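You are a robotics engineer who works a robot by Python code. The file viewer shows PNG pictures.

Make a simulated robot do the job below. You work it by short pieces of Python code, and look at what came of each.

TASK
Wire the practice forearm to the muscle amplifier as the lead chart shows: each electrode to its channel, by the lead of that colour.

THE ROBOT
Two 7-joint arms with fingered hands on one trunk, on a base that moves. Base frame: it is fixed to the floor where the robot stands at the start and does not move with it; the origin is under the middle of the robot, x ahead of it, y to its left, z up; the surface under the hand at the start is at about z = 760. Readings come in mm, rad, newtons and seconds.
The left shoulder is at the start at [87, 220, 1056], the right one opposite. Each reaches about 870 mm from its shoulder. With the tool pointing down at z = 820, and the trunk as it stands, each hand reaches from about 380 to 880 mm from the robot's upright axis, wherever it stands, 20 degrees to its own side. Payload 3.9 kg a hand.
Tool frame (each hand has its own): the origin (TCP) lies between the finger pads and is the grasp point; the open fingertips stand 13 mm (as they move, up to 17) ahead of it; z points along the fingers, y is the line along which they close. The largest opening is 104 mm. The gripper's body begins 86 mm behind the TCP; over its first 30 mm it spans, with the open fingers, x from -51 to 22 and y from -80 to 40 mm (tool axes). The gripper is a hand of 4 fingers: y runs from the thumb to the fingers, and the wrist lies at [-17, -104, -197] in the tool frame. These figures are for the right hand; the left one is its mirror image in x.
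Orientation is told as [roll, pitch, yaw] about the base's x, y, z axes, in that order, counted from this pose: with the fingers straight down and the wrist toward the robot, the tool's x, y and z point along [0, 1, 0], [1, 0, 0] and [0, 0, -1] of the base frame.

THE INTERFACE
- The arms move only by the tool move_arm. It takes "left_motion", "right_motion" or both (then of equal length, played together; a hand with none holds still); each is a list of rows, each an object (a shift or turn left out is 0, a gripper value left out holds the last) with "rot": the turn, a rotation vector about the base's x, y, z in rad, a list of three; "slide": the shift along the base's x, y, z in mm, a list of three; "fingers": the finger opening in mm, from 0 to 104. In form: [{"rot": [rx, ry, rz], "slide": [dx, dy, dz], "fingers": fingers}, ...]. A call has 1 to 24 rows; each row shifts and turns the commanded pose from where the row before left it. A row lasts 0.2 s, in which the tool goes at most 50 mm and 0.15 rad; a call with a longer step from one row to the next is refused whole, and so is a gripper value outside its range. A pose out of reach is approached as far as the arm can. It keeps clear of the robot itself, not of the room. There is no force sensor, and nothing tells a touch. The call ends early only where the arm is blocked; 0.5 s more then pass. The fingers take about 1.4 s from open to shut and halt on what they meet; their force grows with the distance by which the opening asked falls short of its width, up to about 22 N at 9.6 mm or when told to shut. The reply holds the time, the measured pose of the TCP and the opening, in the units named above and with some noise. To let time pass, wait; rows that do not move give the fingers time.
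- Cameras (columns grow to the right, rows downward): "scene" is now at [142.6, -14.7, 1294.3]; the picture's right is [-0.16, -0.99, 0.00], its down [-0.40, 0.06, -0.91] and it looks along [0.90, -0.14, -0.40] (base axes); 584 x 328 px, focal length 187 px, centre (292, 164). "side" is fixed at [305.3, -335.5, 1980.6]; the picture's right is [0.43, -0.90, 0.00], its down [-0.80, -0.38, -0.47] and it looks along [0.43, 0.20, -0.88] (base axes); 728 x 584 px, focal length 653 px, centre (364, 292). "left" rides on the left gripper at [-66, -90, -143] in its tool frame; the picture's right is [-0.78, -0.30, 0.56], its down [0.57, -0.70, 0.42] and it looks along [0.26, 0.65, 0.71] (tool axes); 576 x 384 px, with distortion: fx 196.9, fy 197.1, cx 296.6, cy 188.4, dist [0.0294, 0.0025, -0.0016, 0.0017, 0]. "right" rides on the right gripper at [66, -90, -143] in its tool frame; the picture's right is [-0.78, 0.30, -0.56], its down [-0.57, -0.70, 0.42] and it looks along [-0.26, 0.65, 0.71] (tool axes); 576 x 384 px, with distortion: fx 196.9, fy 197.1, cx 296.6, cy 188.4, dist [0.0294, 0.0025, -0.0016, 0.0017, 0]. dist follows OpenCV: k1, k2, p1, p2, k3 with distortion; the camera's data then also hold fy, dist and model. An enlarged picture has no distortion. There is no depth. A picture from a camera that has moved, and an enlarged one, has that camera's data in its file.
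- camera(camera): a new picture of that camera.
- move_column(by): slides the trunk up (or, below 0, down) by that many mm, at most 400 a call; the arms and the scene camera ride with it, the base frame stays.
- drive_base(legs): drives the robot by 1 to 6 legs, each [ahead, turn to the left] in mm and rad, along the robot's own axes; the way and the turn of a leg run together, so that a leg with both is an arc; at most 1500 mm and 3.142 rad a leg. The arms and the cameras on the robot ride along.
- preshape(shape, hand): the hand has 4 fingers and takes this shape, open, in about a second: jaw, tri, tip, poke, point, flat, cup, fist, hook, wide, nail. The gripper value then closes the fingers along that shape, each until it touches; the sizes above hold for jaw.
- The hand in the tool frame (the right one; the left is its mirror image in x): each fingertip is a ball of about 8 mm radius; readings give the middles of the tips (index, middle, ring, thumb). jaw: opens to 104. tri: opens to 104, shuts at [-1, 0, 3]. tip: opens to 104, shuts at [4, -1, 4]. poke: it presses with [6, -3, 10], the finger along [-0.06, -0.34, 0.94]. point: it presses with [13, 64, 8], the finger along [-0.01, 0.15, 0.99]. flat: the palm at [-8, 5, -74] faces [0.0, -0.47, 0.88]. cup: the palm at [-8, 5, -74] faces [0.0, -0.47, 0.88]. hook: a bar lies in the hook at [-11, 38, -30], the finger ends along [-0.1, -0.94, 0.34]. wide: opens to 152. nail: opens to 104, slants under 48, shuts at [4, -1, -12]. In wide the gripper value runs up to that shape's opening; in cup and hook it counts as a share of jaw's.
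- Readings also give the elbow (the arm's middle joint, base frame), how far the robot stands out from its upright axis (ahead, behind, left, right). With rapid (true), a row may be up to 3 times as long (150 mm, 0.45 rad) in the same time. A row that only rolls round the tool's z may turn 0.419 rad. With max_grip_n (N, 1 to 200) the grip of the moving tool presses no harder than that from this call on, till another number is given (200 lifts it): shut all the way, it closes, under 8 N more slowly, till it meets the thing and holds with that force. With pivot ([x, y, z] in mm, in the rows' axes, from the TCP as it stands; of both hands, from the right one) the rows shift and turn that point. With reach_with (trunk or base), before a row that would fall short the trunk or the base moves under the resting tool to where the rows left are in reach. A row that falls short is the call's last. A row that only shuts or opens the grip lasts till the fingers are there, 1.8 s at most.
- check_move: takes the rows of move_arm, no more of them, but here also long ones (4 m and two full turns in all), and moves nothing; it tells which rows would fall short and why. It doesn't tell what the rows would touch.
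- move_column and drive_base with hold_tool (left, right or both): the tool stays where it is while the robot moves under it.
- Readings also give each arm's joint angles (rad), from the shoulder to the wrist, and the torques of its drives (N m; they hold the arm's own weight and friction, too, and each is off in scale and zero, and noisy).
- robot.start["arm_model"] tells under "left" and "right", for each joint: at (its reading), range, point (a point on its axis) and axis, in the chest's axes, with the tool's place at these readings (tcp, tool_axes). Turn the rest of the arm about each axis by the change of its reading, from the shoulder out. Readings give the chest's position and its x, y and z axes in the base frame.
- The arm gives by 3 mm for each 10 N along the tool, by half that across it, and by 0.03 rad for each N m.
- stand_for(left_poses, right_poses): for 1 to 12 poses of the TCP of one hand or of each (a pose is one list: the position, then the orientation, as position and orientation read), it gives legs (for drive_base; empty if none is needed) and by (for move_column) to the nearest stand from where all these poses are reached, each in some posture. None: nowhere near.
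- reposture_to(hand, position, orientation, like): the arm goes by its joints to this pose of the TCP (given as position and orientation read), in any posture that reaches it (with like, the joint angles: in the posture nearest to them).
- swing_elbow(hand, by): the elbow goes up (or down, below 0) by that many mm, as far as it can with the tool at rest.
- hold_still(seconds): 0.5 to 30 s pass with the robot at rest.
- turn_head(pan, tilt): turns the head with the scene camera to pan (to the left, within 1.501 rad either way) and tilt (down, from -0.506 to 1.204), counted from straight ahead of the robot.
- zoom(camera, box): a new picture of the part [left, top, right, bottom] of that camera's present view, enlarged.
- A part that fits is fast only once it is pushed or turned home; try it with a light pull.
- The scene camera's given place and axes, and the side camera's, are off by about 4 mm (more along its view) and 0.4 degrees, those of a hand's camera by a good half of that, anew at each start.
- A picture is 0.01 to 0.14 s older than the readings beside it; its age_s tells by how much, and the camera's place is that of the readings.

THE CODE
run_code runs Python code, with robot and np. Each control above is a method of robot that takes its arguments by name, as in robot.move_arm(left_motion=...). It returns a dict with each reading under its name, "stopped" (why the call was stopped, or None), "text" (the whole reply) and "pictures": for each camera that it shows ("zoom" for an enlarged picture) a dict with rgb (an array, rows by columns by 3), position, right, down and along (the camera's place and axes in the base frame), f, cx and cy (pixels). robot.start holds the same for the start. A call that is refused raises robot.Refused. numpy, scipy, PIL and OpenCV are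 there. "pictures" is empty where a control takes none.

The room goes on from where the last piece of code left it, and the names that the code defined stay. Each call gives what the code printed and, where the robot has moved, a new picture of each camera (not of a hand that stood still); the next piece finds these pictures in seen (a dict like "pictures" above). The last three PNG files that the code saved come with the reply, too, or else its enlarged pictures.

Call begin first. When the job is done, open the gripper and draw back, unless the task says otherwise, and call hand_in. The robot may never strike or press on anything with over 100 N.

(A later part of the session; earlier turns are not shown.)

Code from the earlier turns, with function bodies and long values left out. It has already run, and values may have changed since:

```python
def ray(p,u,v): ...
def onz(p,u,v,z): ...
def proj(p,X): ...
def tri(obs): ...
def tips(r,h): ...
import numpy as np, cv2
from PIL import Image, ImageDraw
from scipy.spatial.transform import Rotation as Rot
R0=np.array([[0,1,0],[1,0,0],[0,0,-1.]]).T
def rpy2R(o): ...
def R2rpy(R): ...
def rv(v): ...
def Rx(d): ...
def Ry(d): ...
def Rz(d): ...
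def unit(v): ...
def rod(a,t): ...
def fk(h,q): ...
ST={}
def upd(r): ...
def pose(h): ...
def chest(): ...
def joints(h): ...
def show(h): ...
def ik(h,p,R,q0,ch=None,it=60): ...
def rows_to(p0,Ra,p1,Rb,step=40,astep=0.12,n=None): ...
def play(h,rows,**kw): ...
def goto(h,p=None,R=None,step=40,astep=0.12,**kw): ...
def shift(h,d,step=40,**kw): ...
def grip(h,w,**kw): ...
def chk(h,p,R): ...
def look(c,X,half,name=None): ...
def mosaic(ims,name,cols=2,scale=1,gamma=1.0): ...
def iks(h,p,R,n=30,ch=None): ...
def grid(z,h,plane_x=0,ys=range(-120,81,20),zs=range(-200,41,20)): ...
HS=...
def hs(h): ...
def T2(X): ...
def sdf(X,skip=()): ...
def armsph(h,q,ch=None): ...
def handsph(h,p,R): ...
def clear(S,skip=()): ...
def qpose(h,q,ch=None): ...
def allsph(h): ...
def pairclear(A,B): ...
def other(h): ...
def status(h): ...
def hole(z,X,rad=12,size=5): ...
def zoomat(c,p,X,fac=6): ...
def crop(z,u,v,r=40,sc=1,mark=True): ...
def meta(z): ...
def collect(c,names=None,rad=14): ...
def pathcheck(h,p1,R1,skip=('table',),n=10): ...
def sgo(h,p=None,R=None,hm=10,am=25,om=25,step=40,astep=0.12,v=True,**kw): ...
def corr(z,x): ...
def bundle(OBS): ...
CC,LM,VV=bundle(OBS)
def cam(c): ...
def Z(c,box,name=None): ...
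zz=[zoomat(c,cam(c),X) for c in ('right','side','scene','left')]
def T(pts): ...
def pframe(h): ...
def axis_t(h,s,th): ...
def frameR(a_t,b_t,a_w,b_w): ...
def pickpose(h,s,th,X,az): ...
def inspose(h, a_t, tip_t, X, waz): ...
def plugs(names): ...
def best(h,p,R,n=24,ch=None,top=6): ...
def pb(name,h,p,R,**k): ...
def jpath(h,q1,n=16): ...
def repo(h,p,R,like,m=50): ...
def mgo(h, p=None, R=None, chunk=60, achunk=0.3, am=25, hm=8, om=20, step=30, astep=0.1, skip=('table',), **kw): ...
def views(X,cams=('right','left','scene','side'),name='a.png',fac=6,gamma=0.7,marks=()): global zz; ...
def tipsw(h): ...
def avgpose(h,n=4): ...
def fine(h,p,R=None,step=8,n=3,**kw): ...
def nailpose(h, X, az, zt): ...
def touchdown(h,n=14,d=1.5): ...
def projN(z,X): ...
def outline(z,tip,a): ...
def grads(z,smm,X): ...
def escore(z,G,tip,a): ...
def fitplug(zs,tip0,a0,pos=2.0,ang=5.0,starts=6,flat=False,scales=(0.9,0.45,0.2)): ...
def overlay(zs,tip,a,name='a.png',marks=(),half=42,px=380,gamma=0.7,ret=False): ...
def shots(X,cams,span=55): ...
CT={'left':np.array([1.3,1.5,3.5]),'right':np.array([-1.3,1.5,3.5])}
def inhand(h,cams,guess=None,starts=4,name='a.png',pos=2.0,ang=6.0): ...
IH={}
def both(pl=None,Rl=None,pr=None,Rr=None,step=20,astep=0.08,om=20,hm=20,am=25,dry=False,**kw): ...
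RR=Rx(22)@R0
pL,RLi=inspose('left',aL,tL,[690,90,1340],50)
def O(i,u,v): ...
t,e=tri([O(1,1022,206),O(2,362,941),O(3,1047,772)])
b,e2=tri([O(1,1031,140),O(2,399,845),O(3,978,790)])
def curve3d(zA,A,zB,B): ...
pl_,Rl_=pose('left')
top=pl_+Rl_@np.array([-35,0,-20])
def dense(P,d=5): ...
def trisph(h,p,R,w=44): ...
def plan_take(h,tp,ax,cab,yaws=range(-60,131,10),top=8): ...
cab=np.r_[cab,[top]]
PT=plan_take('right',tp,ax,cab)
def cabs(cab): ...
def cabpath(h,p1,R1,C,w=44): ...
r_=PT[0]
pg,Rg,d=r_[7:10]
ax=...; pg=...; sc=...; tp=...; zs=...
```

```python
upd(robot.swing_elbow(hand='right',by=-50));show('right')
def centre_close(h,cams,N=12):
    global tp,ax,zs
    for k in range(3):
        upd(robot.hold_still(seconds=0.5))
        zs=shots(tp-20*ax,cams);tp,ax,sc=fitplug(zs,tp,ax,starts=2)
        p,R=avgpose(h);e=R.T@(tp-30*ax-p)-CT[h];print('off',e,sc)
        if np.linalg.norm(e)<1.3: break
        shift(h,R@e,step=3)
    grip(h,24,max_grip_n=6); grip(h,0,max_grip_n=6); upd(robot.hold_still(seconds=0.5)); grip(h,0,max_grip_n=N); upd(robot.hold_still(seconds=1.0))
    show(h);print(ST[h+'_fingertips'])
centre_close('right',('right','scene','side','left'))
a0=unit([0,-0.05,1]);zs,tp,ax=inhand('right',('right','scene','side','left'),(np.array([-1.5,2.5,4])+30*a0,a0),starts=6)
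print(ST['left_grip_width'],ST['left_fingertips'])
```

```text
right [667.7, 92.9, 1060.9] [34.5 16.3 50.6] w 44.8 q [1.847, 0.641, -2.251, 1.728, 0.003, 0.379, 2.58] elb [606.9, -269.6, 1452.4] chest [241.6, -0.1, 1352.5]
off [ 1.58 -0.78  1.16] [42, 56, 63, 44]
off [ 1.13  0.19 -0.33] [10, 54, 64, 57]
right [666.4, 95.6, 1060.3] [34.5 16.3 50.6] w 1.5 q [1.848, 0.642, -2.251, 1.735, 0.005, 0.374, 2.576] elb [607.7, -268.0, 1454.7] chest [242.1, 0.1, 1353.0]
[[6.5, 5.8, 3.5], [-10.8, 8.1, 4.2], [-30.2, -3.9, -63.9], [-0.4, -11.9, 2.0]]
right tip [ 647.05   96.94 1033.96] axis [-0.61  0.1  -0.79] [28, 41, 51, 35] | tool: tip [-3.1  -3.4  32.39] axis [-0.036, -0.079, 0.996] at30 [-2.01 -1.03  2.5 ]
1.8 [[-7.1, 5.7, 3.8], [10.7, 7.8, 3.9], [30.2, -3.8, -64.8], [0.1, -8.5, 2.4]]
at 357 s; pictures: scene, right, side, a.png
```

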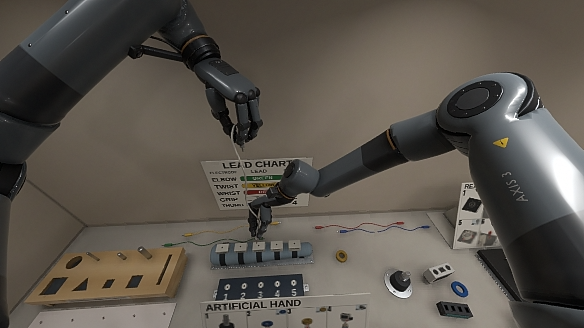

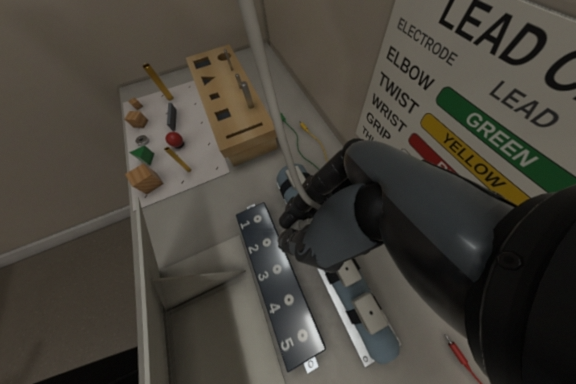

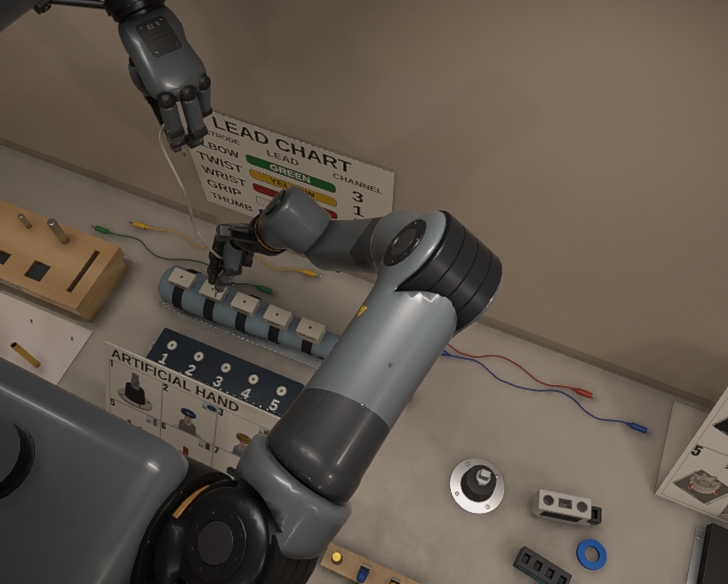

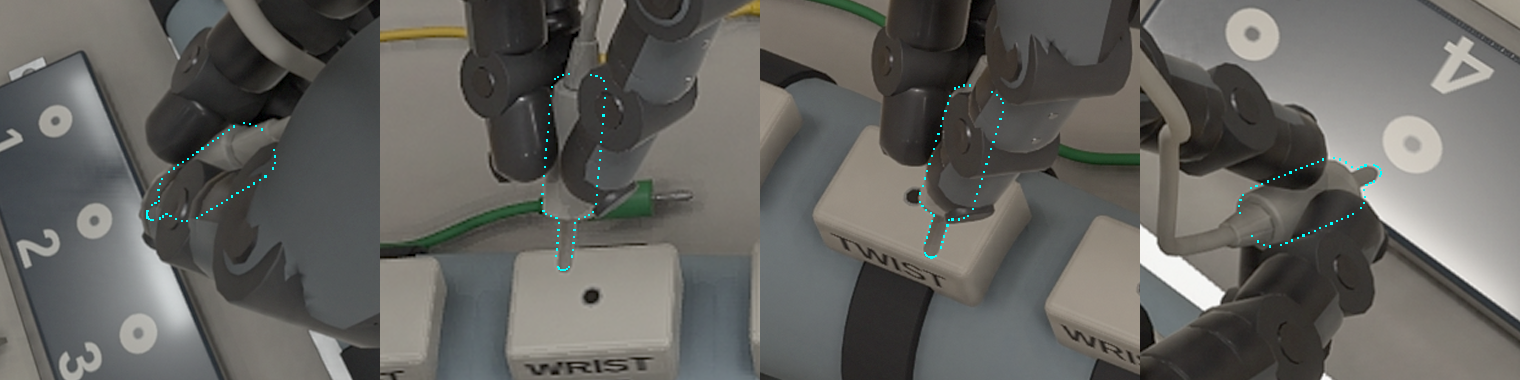

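```python
tR,aR=IH['right']
pR,RRi=inspose('right',aR,tR,LM['grip']+[0,0,100],-95);print(pR,np.degrees(R2rpy(RRi)))
RLo=Rz(-70)@Ry(-20)@R0
both([730,220,1250],Rz(-90)@R0,[720,40,1040],RRi) and both([760,240,1000],RLo,pR,RRi)
status('left');status('right')
upd(robot.turn_head(pan=0,tilt=1.0))
zs,tp,ax=inhand('right',('left','scene','side','right'),starts=4,pos=1,ang=3)
```

```text
[728.38  52.01 991.82] [ 2.08 -4.53 74.36]
left [728.6, 221.3, 1249.3] [  0.2   0.2 -90.1] w 1.8 q [1.0, 1.532, -0.667, 1.977, 2.257, -1.344, -0.848] elb [435.5, 488.3, 1400.7] chest [241.9, 0.8, 1349.3]
right [718.7, 38.8, 1042.0] [ 1.8 -4.2 74.7] w 1.5 q [1.698, 0.86, -2.128, 1.805, -0.396, 0.162, 2.0] elb [589.8, -338.0, 1425.6] chest [241.9, 0.8, 1349.3]
clear (86.6, 'wall', 27, 'left') (114.7, 'wall', 14, 'left') 108.6
left [759.5, 239.2, 999.3] [ -0.3 -20.2 -69.8] w 1.8 q [0.473, 1.349, -0.771, 1.768, 2.34, -0.73, -1.316] elb [413.4, 492.8, 1296.1] chest [241.9, -0.7, 1351.2]
right [728.0, 52.5, 990.9] [ 2.1 -4.6 74.4] w 0.3 q [1.541, 0.761, -2.077, 1.672, -0.389, 0.138, 1.927] elb [602.3, -323.8, 1381.5] chest [241.9, -0.7, 1351.2]
clear (97.2, 'wall', 15, 'left') (130.2, 'wall', 14, 'left') 114.2
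left hand (97.5, 'wall', 15) arm (133.5, 'wall', 14) other arm 114.7
right hand (118.6, 'electrodes', 16) arm (150.1, 'wall', 13) other arm 114.7
right tip [729.41  53.47 957.7 ] axis [-0.05 -0.02 -1.  ] [56, 62, 21, 20] | tool: tip [-2.19 -1.43 33.13] axis [0.005, -0.115, 0.993] at30 [-2.33  2.01  3.33]
at 366 s; pictures: scene, right, left, side, a.png
```

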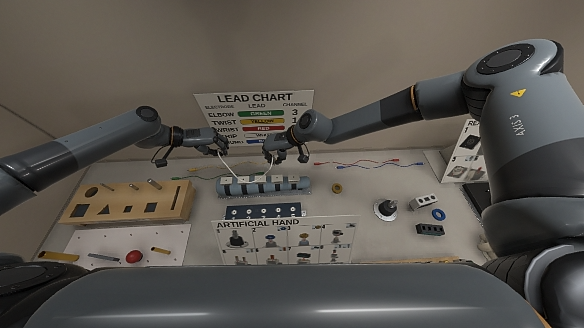

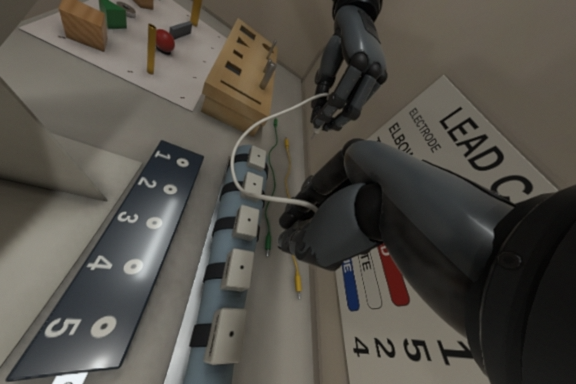

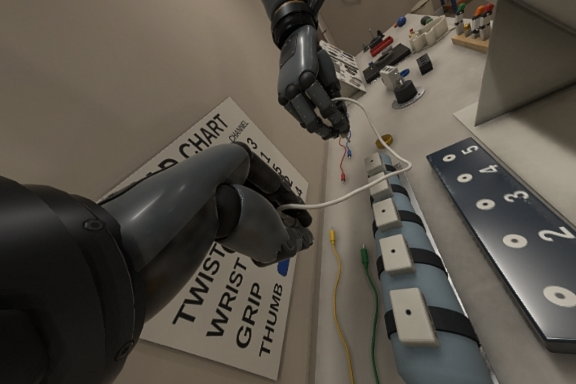

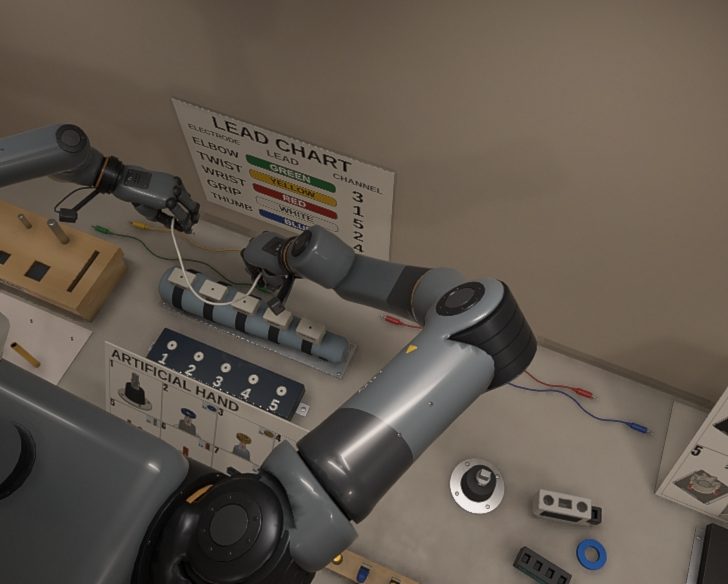

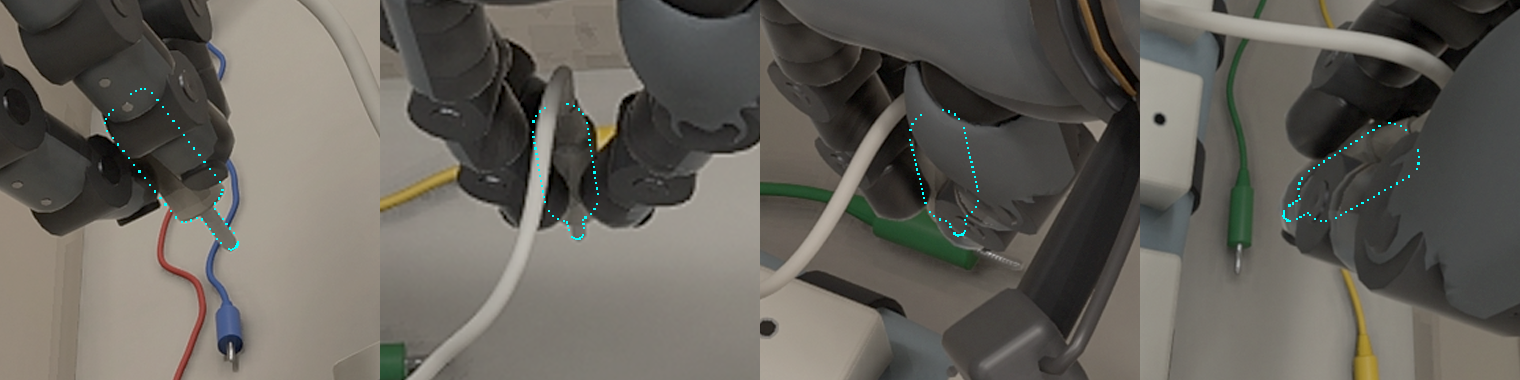

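```python
lib8=r'''
def upright(h,X,step=10):
    p,R=avgpose(h,3);t,a=IH[h];aw=R@a;k=np.cross(aw,[0,0,-1.]);R1=rv(unit(k)*np.arcsin(np.linalg.norm(k)))@R if np.linalg.norm(k)>1e-6 else R
    return play(h,rows_to(p,R,np.array(X)-R1@t,R1,step,0.04))
def aim(h,n,cams,name='a.png',pos=0.8,ang=2.5,starts=3):
    zs,tp,ax=inhand(h,cams,starts=starts,pos=pos,ang=ang,name=None)
    for c,z in zip(cams,zs):
        if z is None: continue
        r=hole(z,LM[n],3)
        if r is not None: print('   hole seen by',c,(onz(z,r[0],r[1],LM[n][2])-LM[n])[:2],'d %.1f'%r[2])
    print('   tip - hole',tp-LM[n],'tilt deg',np.degrees(ax[:2]),ST[h+'_grip_width'],np.array(ST[h+'_fingertips'])[[0,1,3]].tolist())
    if name: overlay(zs,tp,ax,name,marks=[LM[n]],half=32)
    return tp,ax
'''
exec(lib8)
print(ST['right_fingertips'])
both([760,220,960],RLo,None,None)
upright('right',LM['grip']+[0,0,5]);status('right')
tp,ax=aim('right','grip',('left','scene'))
```

```text
[[6.8, 5.6, 4.0], [-10.8, 8.1, 4.2], [-30.2, -3.9, -63.9], [0.1, -11.1, 3.5]]
left [761.2, 219.8, 960.6] [  0.4 -19.9 -70.1] w 1.8 q [0.466, 1.25, -0.817, 1.724, 2.26, -0.681, -1.33] elb [421.3, 478.7, 1268.3] chest [242.0, -0.9, 1351.3]
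right [728.2, 52.4, 990.9] [ 2.2 -4.7 74.4] w 0.3 q [1.541, 0.759, -2.077, 1.67, -0.389, 0.138, 1.927] elb [602.3, -323.8, 1381.5] chest [242.0, -0.9, 1351.3]
clear (84.5, 'electrodes', 16, 'left') (133.6, 'wall', 14, 'left') 97.6
right hand (25.0, 'electrodes', 16) arm (119.7, 'card', 11) other arm 107.9
right tip [729.17  53.67 868.13] axis [-0.01  0.16 -0.99] [29, 80] | tool: tip [-2.27  2.72 30.11] axis [0.055, 0.035, 0.998] at30 [-3.91  1.67  0.17]
   hole seen by left [0.44 0.74] d 3.7
   hole seen by scene [0.1  0.09] d 4.2
   tip - hole [-0.83  2.97  8.95] tilt deg [-0.67  9.01] 0.3 [[6.8, 5.6, 4.0], [-10.8, 7.1, 3.6], [1.3, -10.9, 3.0]]
at 372 s; pictures: scene, right, left, side, a.png
```

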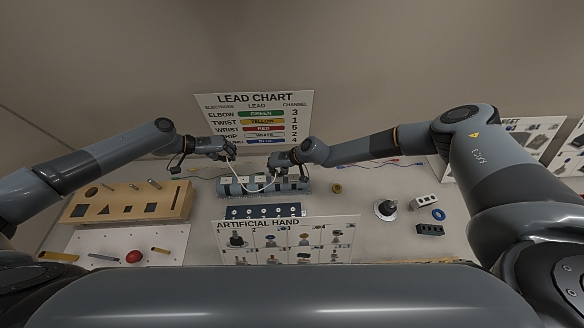

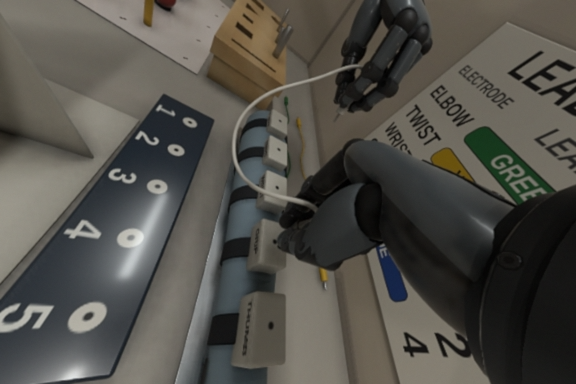

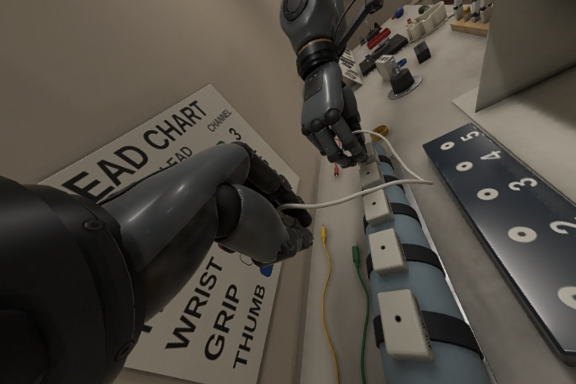

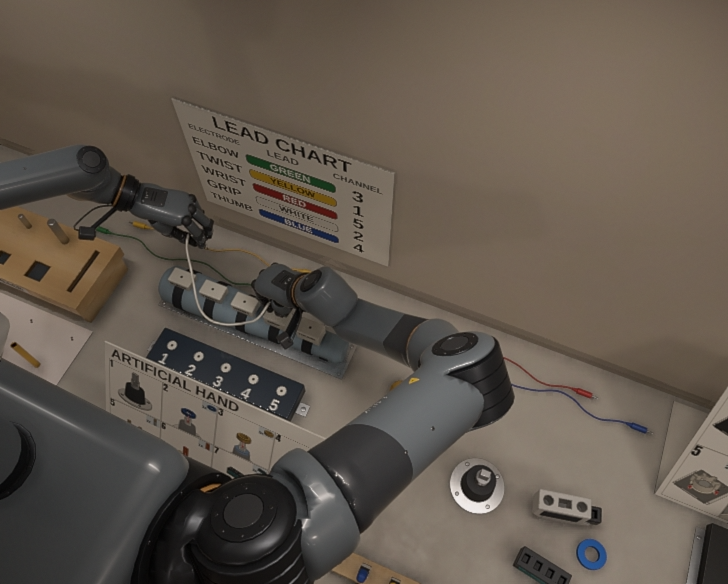

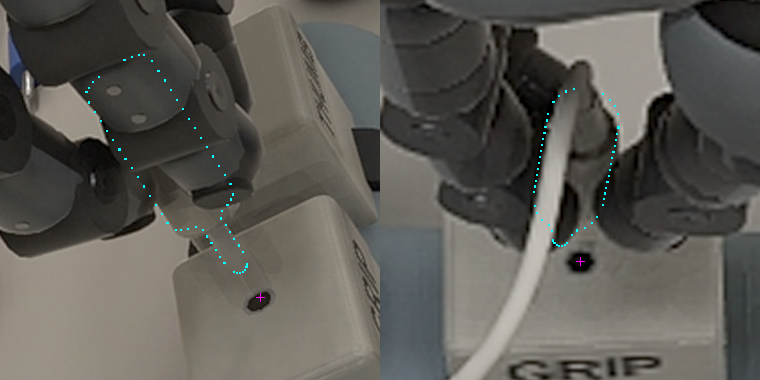

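```python
IH['right']=(np.array([-2.19,-1.43,33.13]),unit([0.005,-0.115,0.993]))
lib9=r'''
def closeup(z,c,half=20,px=480,tp=None,ax=None,marks=(),stretch=True):
    k=z['f']/((c-z['position'])@z['along']);u,v=projN(z,c);sc=px/(2*half*k)
    M=np.array([[sc,0,px/2-sc*u],[0,sc,px/2-sc*v]]);I=cv2.warpAffine(z['rgb'],M,(px,px),flags=cv2.INTER_CUBIC).astype(np.float32)
    I=I**0.7;lo,hi=np.percentile(I[px//5:-px//5,px//5:-px//5],[3,99.5]);I=np.clip((I-lo)/(hi-lo+1e-6),0,1)*235+10
    im=Image.fromarray(I.astype(np.uint8));d=ImageDraw.Draw(im)
    if tp is not None:
        U,Dn,W=outline(z,tp,ax)
        for (x,y),w in zip(U@M[:,:2].T+M[:,2],W):
            if w>0: d.rectangle([x-0.7,y-0.7,x+0.7,y+0.7],fill=(0,255,255))
    for m in marks:
        x,y=M[:,:2]@projN(z,np.array(m,float))+M[:,2];d.line([x-4,y,x+4,y],fill=(255,0,255));d.line([x,y-4,x,y+4],fill=(255,0,255))
    return im
def peek(h,n,cams,name='a.png',half=22,up=10):
    p,R=avgpose(h,4);t,a=IH[h];tp=p+R@t;ax=R@a;c=LM[n]+[0,0,up];zs=shots(c,cams,span=30)
    print('predicted tip - hole',tp-LM[n],'tilt',np.degrees(ax[:2]),ST[h+'_grip_width'],np.array(ST[h+'_fingertips'])[[0,1,3]].tolist())
    ims=[closeup(z,c,half,440,tp,ax,[LM[n]]) for z in zs if z is not None]
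    if name: mosaic(ims,name,cols=3)
    return tp,ax,ims
'''
exec(lib9)
tp,ax,_=peek('right','grip',('left','scene','right'))
```

```text
predicted tip - hole [-2.03 -0.56  5.45] tilt [-0.24 -0.01] 0.3 [[6.8, 5.6, 4.0], [-10.8, 7.1, 3.6], [1.3, -10.9, 3.0]]
at 373 s; pictures: scene, side, a.png
```

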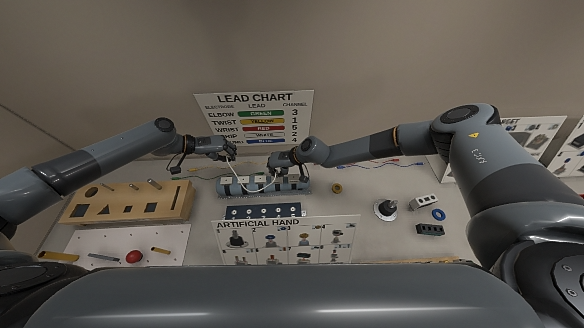

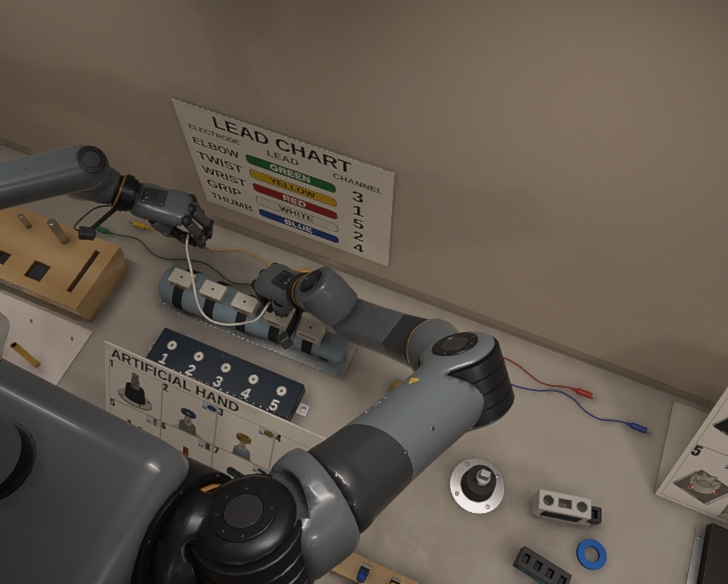

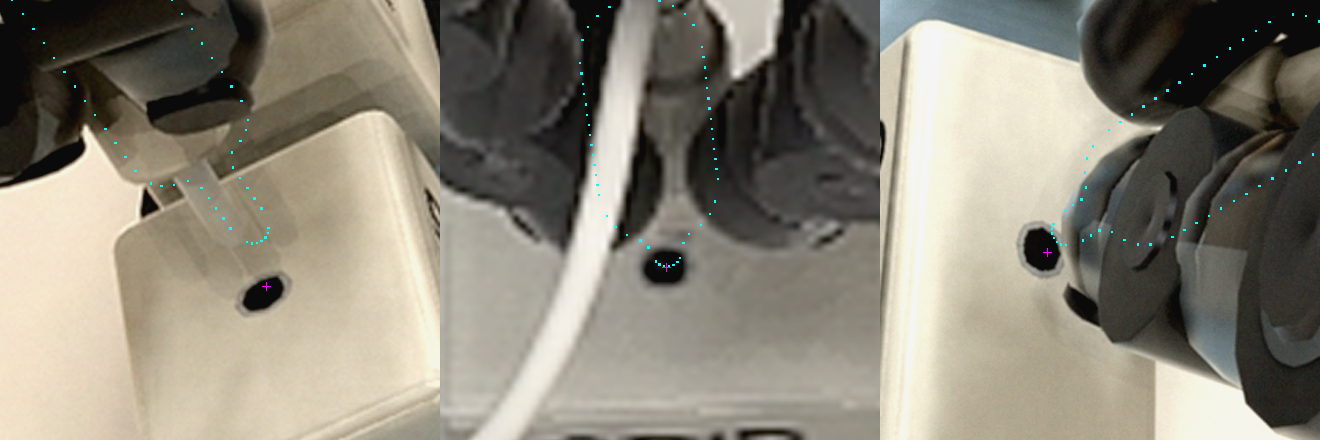

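```python
shift('right',[0,1,-4],step=2)
tp,ax,i1=peek('right','grip',('left','scene','right'),name=None,half=16,up=6)
shift('right',[0,0,-2],step=2)
tp,ax,i2=peek('right','grip',('left','scene','right'),name=None,half=16,up=6)
mosaic(i1+i2,'a.png',cols=3)
```

```text
predicted tip - hole [0.37 0.76 1.35] tilt [-0.24 -0.01] 0.3 [[6.8, 5.6, 4.0], [-10.8, 7.1, 3.6], [0.5, -11.4, 2.2]]
predicted tip - hole [ 0.6   1.34 -1.25] tilt [-0.24 -0.01] 0.3 [[6.8, 5.6, 4.0], [-10.8, 7.1, 3.6], [0.5, -11.4, 2.2]]
at 377 s; pictures: scene, right, side, a.png
```

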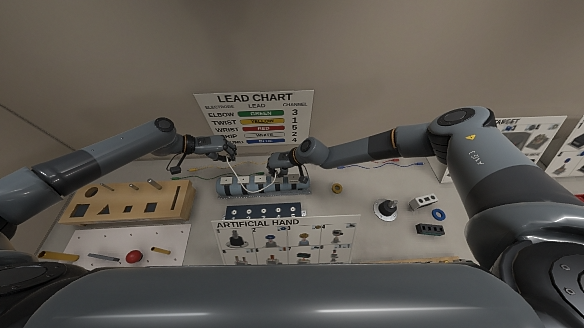

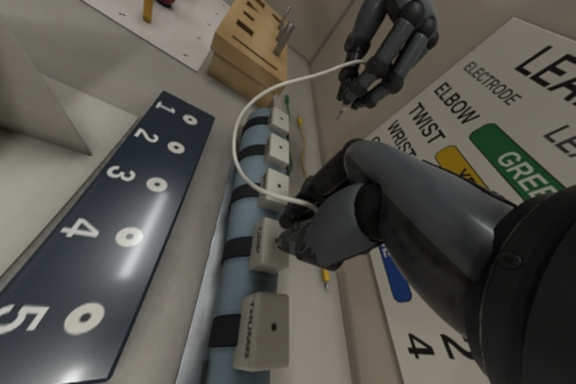

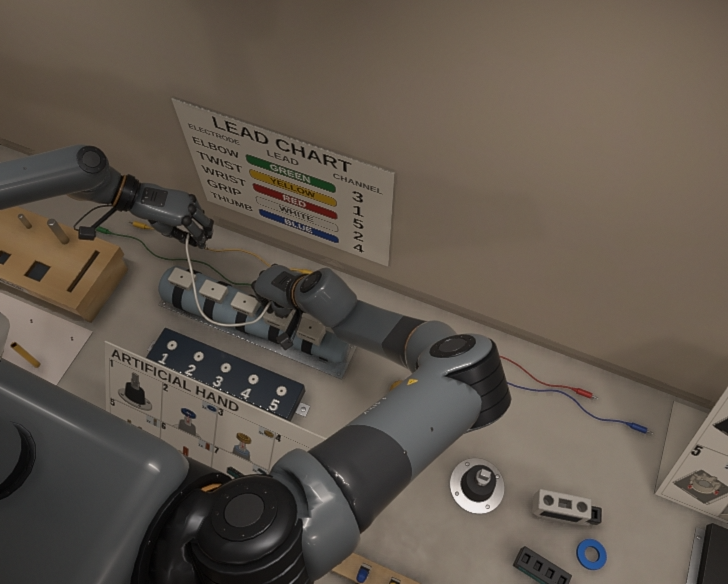

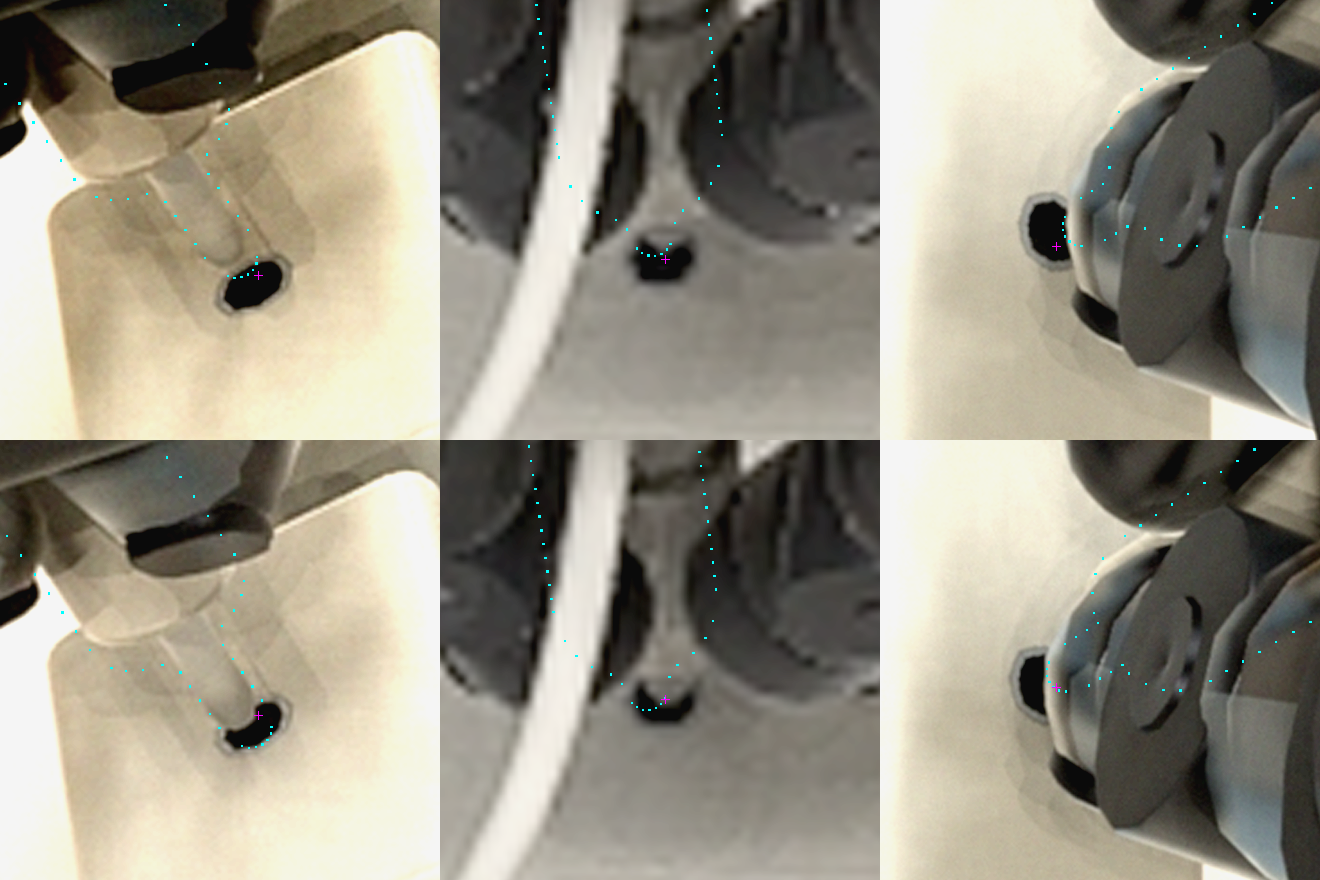

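```python
def fz(h,tau0):
    x,R,P,A=fk(h,joints(h));J=np.r_[np.cross(A,x-P).T/1000];d=np.array(ST[h+'_joint torques'])-tau0
    return -np.linalg.lstsq(J.T,d,rcond=None)[0]
def feed(h,n,steps,d=2.0,cams=None,every=2,half=20,up=8,name='a.png',lagmax=6):
    z0=pose(h)[0][2];tau0=np.array(ST[h+'_joint torques']);ims=[]
    for k in range(1,steps+1):
        shift(h,[0,0,-d],step=2);p,R=pose(h);lag=p[2]-(z0-k*d)
        print('cmd %.1f lag %.1f'%(k*d,lag),p,'F',fz(h,tau0).round(1),ST[h+'_grip_width'],np.array(ST[h+'_fingertips'])[[0,1,3]].tolist())
        if cams and (k%every==0 or lag>lagmax):
            c=LM[n]+[0,0,up];ims+=[closeup(z,c,half,340) for z in shots(c,cams,span=30) if z is not None]
        if lag>lagmax: break
    if ims: mosaic(ims,name,cols=4)
feed('right','grip',6,cams=('left','scene'))
```

```text
cmd 2.0 lag 0.1 [727.4  50.1 889.1] F [-0.6 -0.8  1.9] 0.3 [[6.8, 5.6, 4.0], [-10.8, 7.1, 3.6], [0.5, -11.4, 2.2]]
cmd 4.0 lag -0.1 [727.7  49.7 886.9] F [-1.  -1.6  4.5] 0.3 [[6.8, 5.6, 4.0], [-10.8, 7.1, 3.6], [0.5, -11.4, 2.2]]
cmd 6.0 lag 1.1 [726.1  49.7 886.1] F [-0.6 -1.4  5.4] 0.4 [[6.8, 5.6, 4.0], [-10.8, 7.1, 3.6], [0.5, -11.4, 2.2]]
cmd 8.0 lag 0.5 [727.   51.  883.5] F [ 0.2 -0.6  3.6] 0.4 [[6.8, 5.6, 4.0], [-10.8, 7.1, 3.6], [0.5, -11.4, 2.2]]
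cmd 10.0 lag 2.0 [726.7  50.9 883. ] F [ 0.1 -0.5  5.8] 0.4 [[6.8, 5.6, 4.0], [-10.8, 7.1, 3.6], [0.5, -11.4, 2.2]]
cmd 12.0 lag 2.9 [726.7  50.2 881.9] F [-0.6 -1.8 10.4] 0.3 [[6.8, 5.6, 4.0], [-10.8, 7.1, 3.6], [0.5, -11.4, 2.2]]
at 380 s; pictures: scene, right, side, a.png
```

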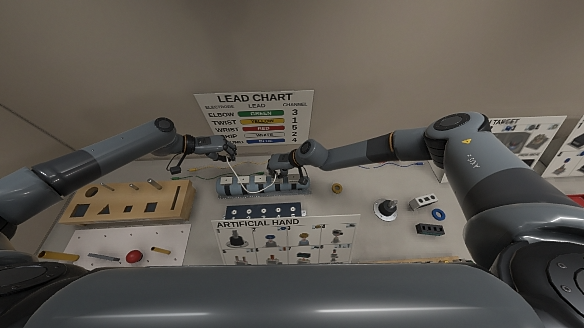

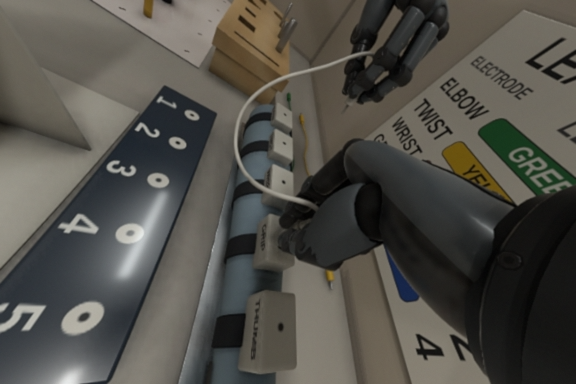

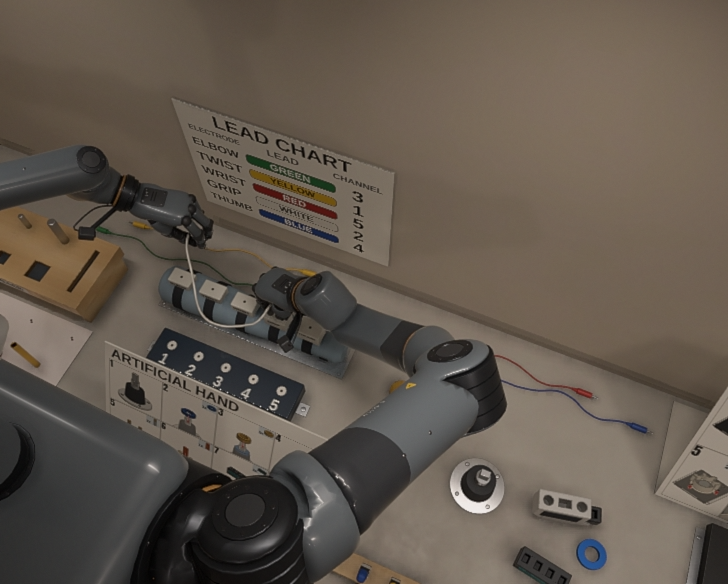

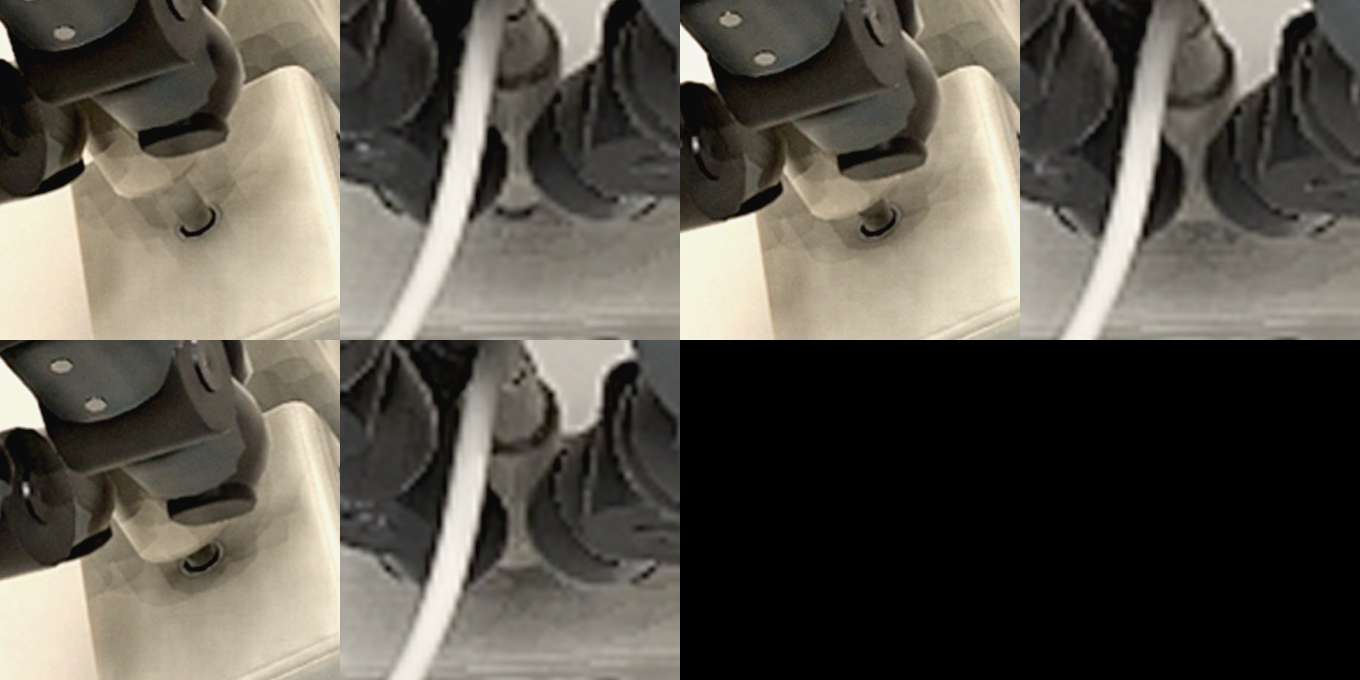

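```python
grip('right',0,max_grip_n=20)
feed('right','grip',4,cams=('left',),every=1,lagmax=5)
```

```text
cmd 2.0 lag 1.3 [727.4  49.6 881. ] F [1.  0.8 1.9] 0.0 [[6.8, 5.6, 4.0], [-11.6, 8.2, 3.9], [0.9, -10.9, 3.2]]
cmd 4.0 lag 0.5 [727.5  51.1 878.2] F [0.5 0.4 1.1] 0.0 [[6.8, 5.6, 4.0], [-11.6, 8.2, 3.9], [0.9, -10.9, 3.2]]
cmd 6.0 lag 0.3 [726.8  49.4 876. ] F [1.7 2.1 0.3] 0.0 [[6.8, 5.6, 4.0], [-11.6, 8.2, 3.9], [0.9, -10.9, 3.2]]
cmd 8.0 lag 2.0 [726.9  49.5 875.7] F [-0.2 -1.1  7. ] 0.2 [[6.8, 5.6, 4.0], [-11.6, 8.2, 3.9], [0.9, -10.9, 3.2]]
at 383 s; pictures: scene, right, side, a.png
```

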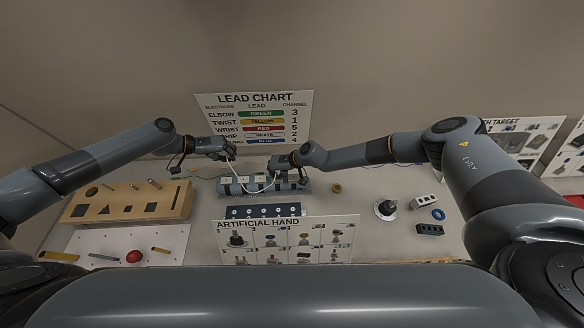

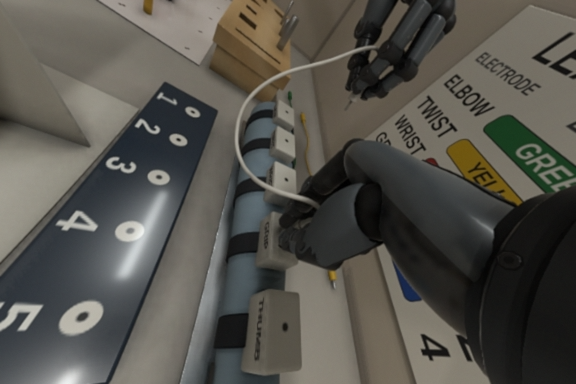

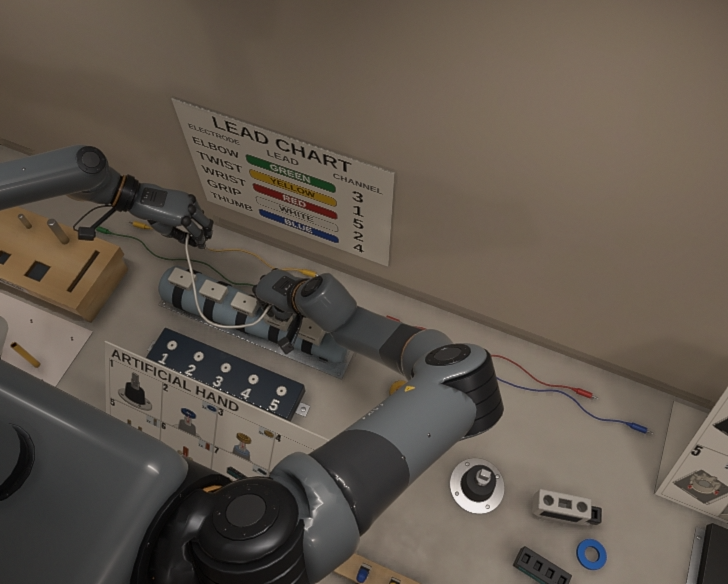

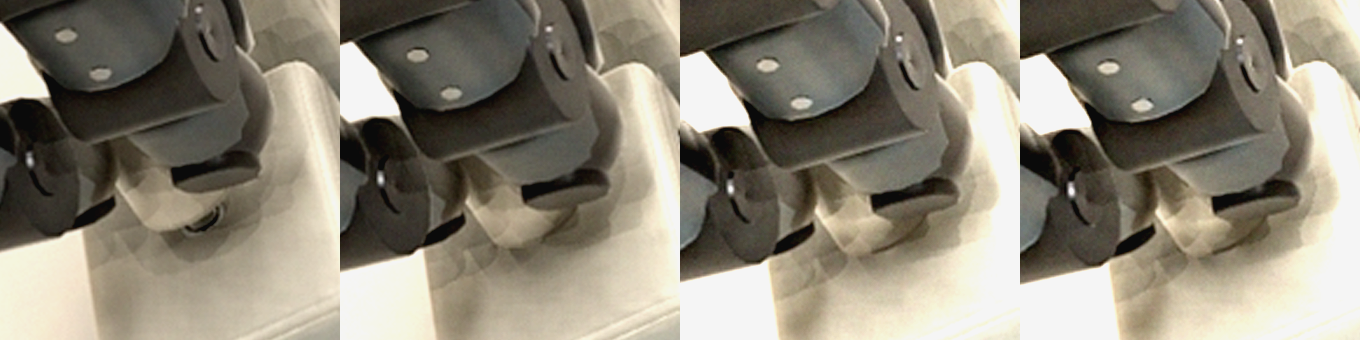

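```python
feed('right','grip',1,cams=None)
tau0=None
for d in (3,3,1.5,1,1):
    shift('right',[0,0,d],step=2);p,R=pose('right')
    if tau0 is None: tau0=np.array(ST['right_joint torques'])
    print(d,p,fz('right',tau0).round(1))
c=LM['grip']+[0,0,8];mosaic([closeup(z,c,20,340) for z in shots(c,('left','scene','right'),span=30)],'a.png',cols=4)
```

```text
cmd 2.0 lag 1.8 [726.7  50.5 875.5] F [0.5 0.2 3.5] 0.3 [[6.8, 5.6, 4.0], [-11.6, 8.2, 3.9], [0.9, -10.9, 3.2]]
3 [726.7  50.5 875.8] [-0. -0. -0.]
3 [726.6  50.3 876. ] [-1.5 -1.9 -2.4]
1.5 [728.4  49.7 877.8] [-0.4  1.  -9.2]
1 [728.4  49.4 878. ] [-1.8  0.6 -9.7]
1 [728.4  49.3 878.1] [-1.6 -0.2 -9.4]
at 386 s; pictures: scene, side, a.png
```

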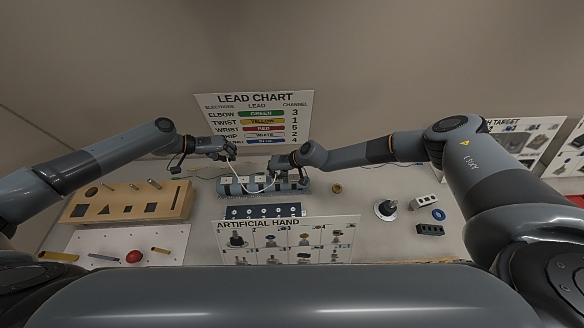

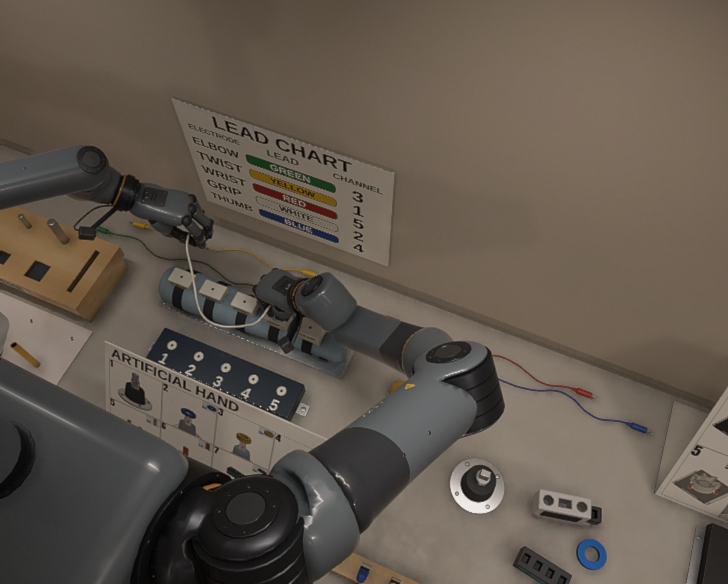

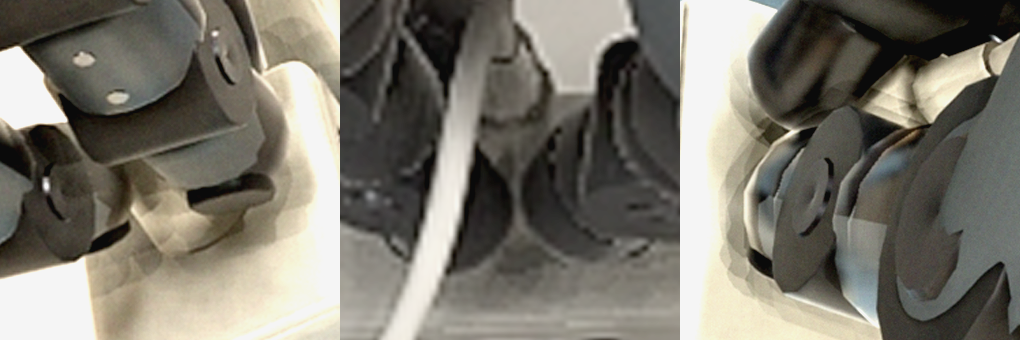

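```python
def snap(n,cams,half=20,up=8,px=340): 
    c=LM[n]+[0,0,up];return [closeup(z,c,half,px) for z in shots(c,cams,span=max(30,half+5)) if z is not None]
ims=snap('grip',('left',),14,3)
tau0=np.array(ST['right_joint torques'])
for d in (1,1.2):
    shift('right',[0,0,d],step=2);print(d,pose('right')[0],fz('right',tau0).round(1));ims+=snap('grip',('left',),14,3)
shift('right',[0,0,-9],step=2);print(pose('right')[0],fz('right',tau0).round(1));ims+=snap('grip',('left',),14,3)
shift('right',[0,0,5.5],step=2)
grip('right',36); upd(robot.hold_still(seconds=0.5));ims+=snap('grip',('left','right','scene'),28,18)
mosaic(ims,'a.png',cols=4)
```

```text
1 [728.5  49.3 878.3] [-0.6 -0.9 -3.7]
1.2 [726.3  49.6 880.2] [ 0.1 -0.2 -9.8]
[727.5  51.9 878.7] [-1.2 -3.2  8.6]
at 393 s; pictures: scene, right, side, a.png
```

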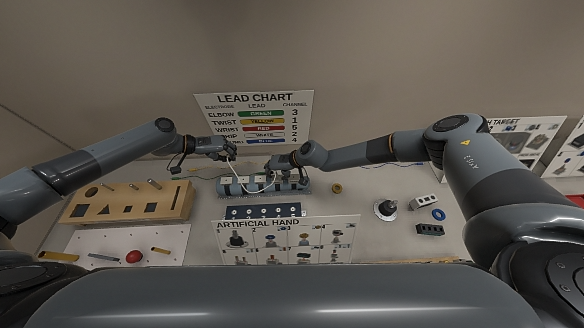

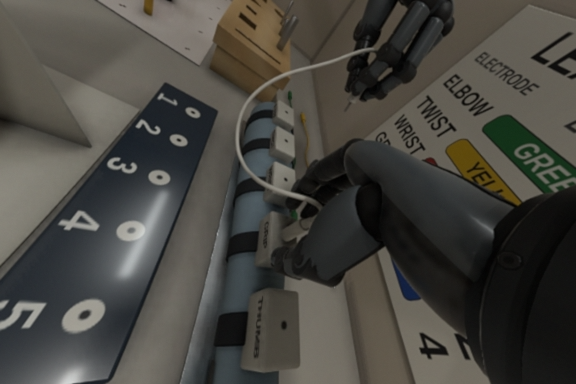

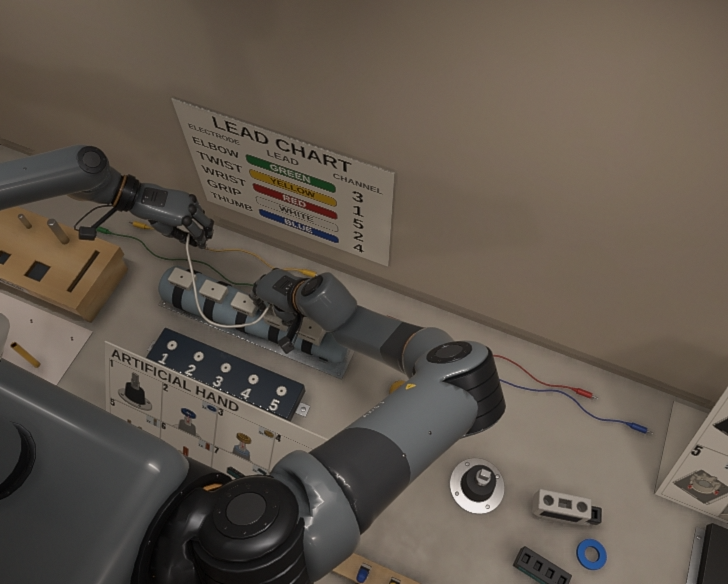

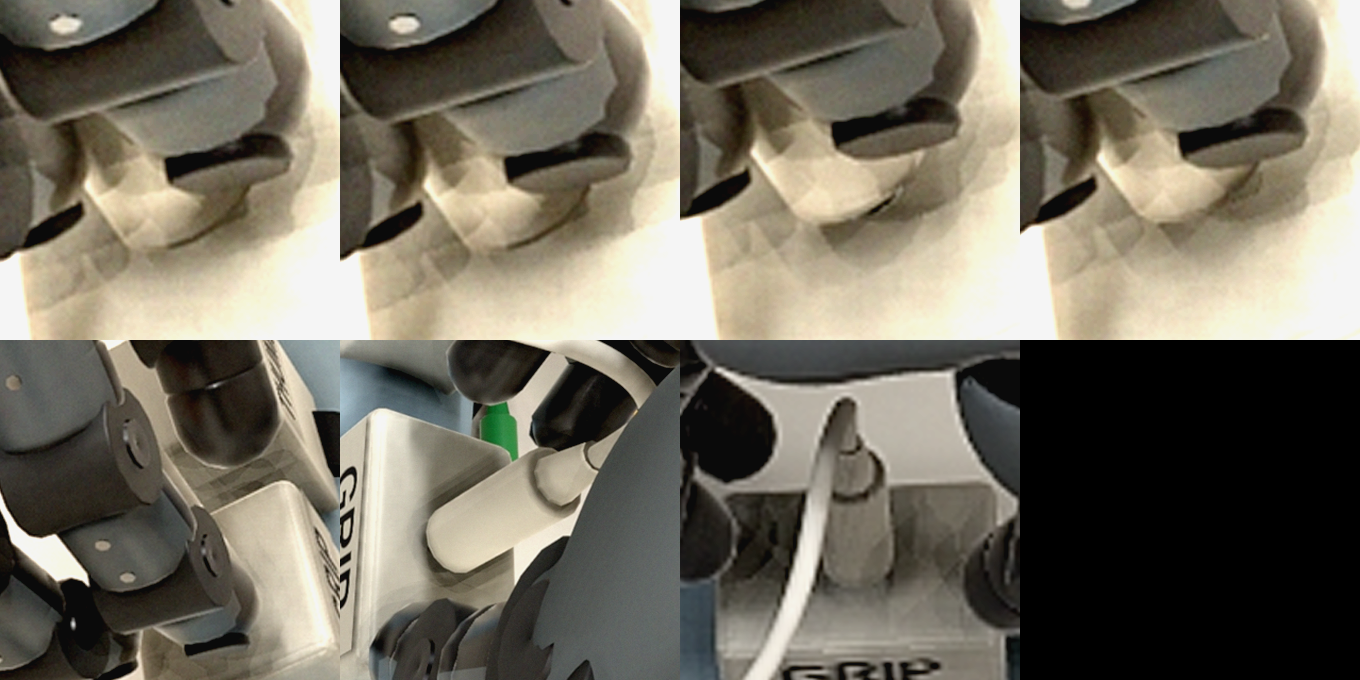

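```python
def seat(n,cams,name='a.png',half=30,px=440):
    c=LM[n]+[0,0,16];zs=[(k,z) for k,z in zip(cams,shots(c,cams,span=36)) if z is not None];ims=[];dn=np.array([0,0,-1.])
    for k,z in zs:
        G=grads(z,0.2,c);best=max((escore(z,G,LM[n]+[dx,dy,-14+g],dn),g,dx,dy) for g in np.arange(-1,8,0.25) for dx in(-0.5,0,0.5) for dy in(-0.5,0,0.5))
        print(n,k,'gap %.2f'%best[1],best[2:],'score %.0f'%best[0]);ims.append(closeup(z,c,half,px,LM[n]+[0,0,-14],dn,[LM[n]]))
    if name: mosaic(ims,name,cols=3)
    return ims
seat('grip',('right','scene','side'));show('right')
```

```text
grip right gap 2.00 (-0.5, 0.5) score 58
grip scene gap 4.00 (-0.5, -0.5) score 54
grip side gap 0.00 (0, -0.5) score 27
right [727.3, 48.7, 877.7] [-0.1 -6.5 74.4] w 36.2 q [1.157, 0.646, -1.922, 1.424, -0.433, 0.094, 1.677] elb [585.2, -324.2, 1268.0] chest [241.8, 0.3, 1351.2]
at 393 s; pictures: a.png
```

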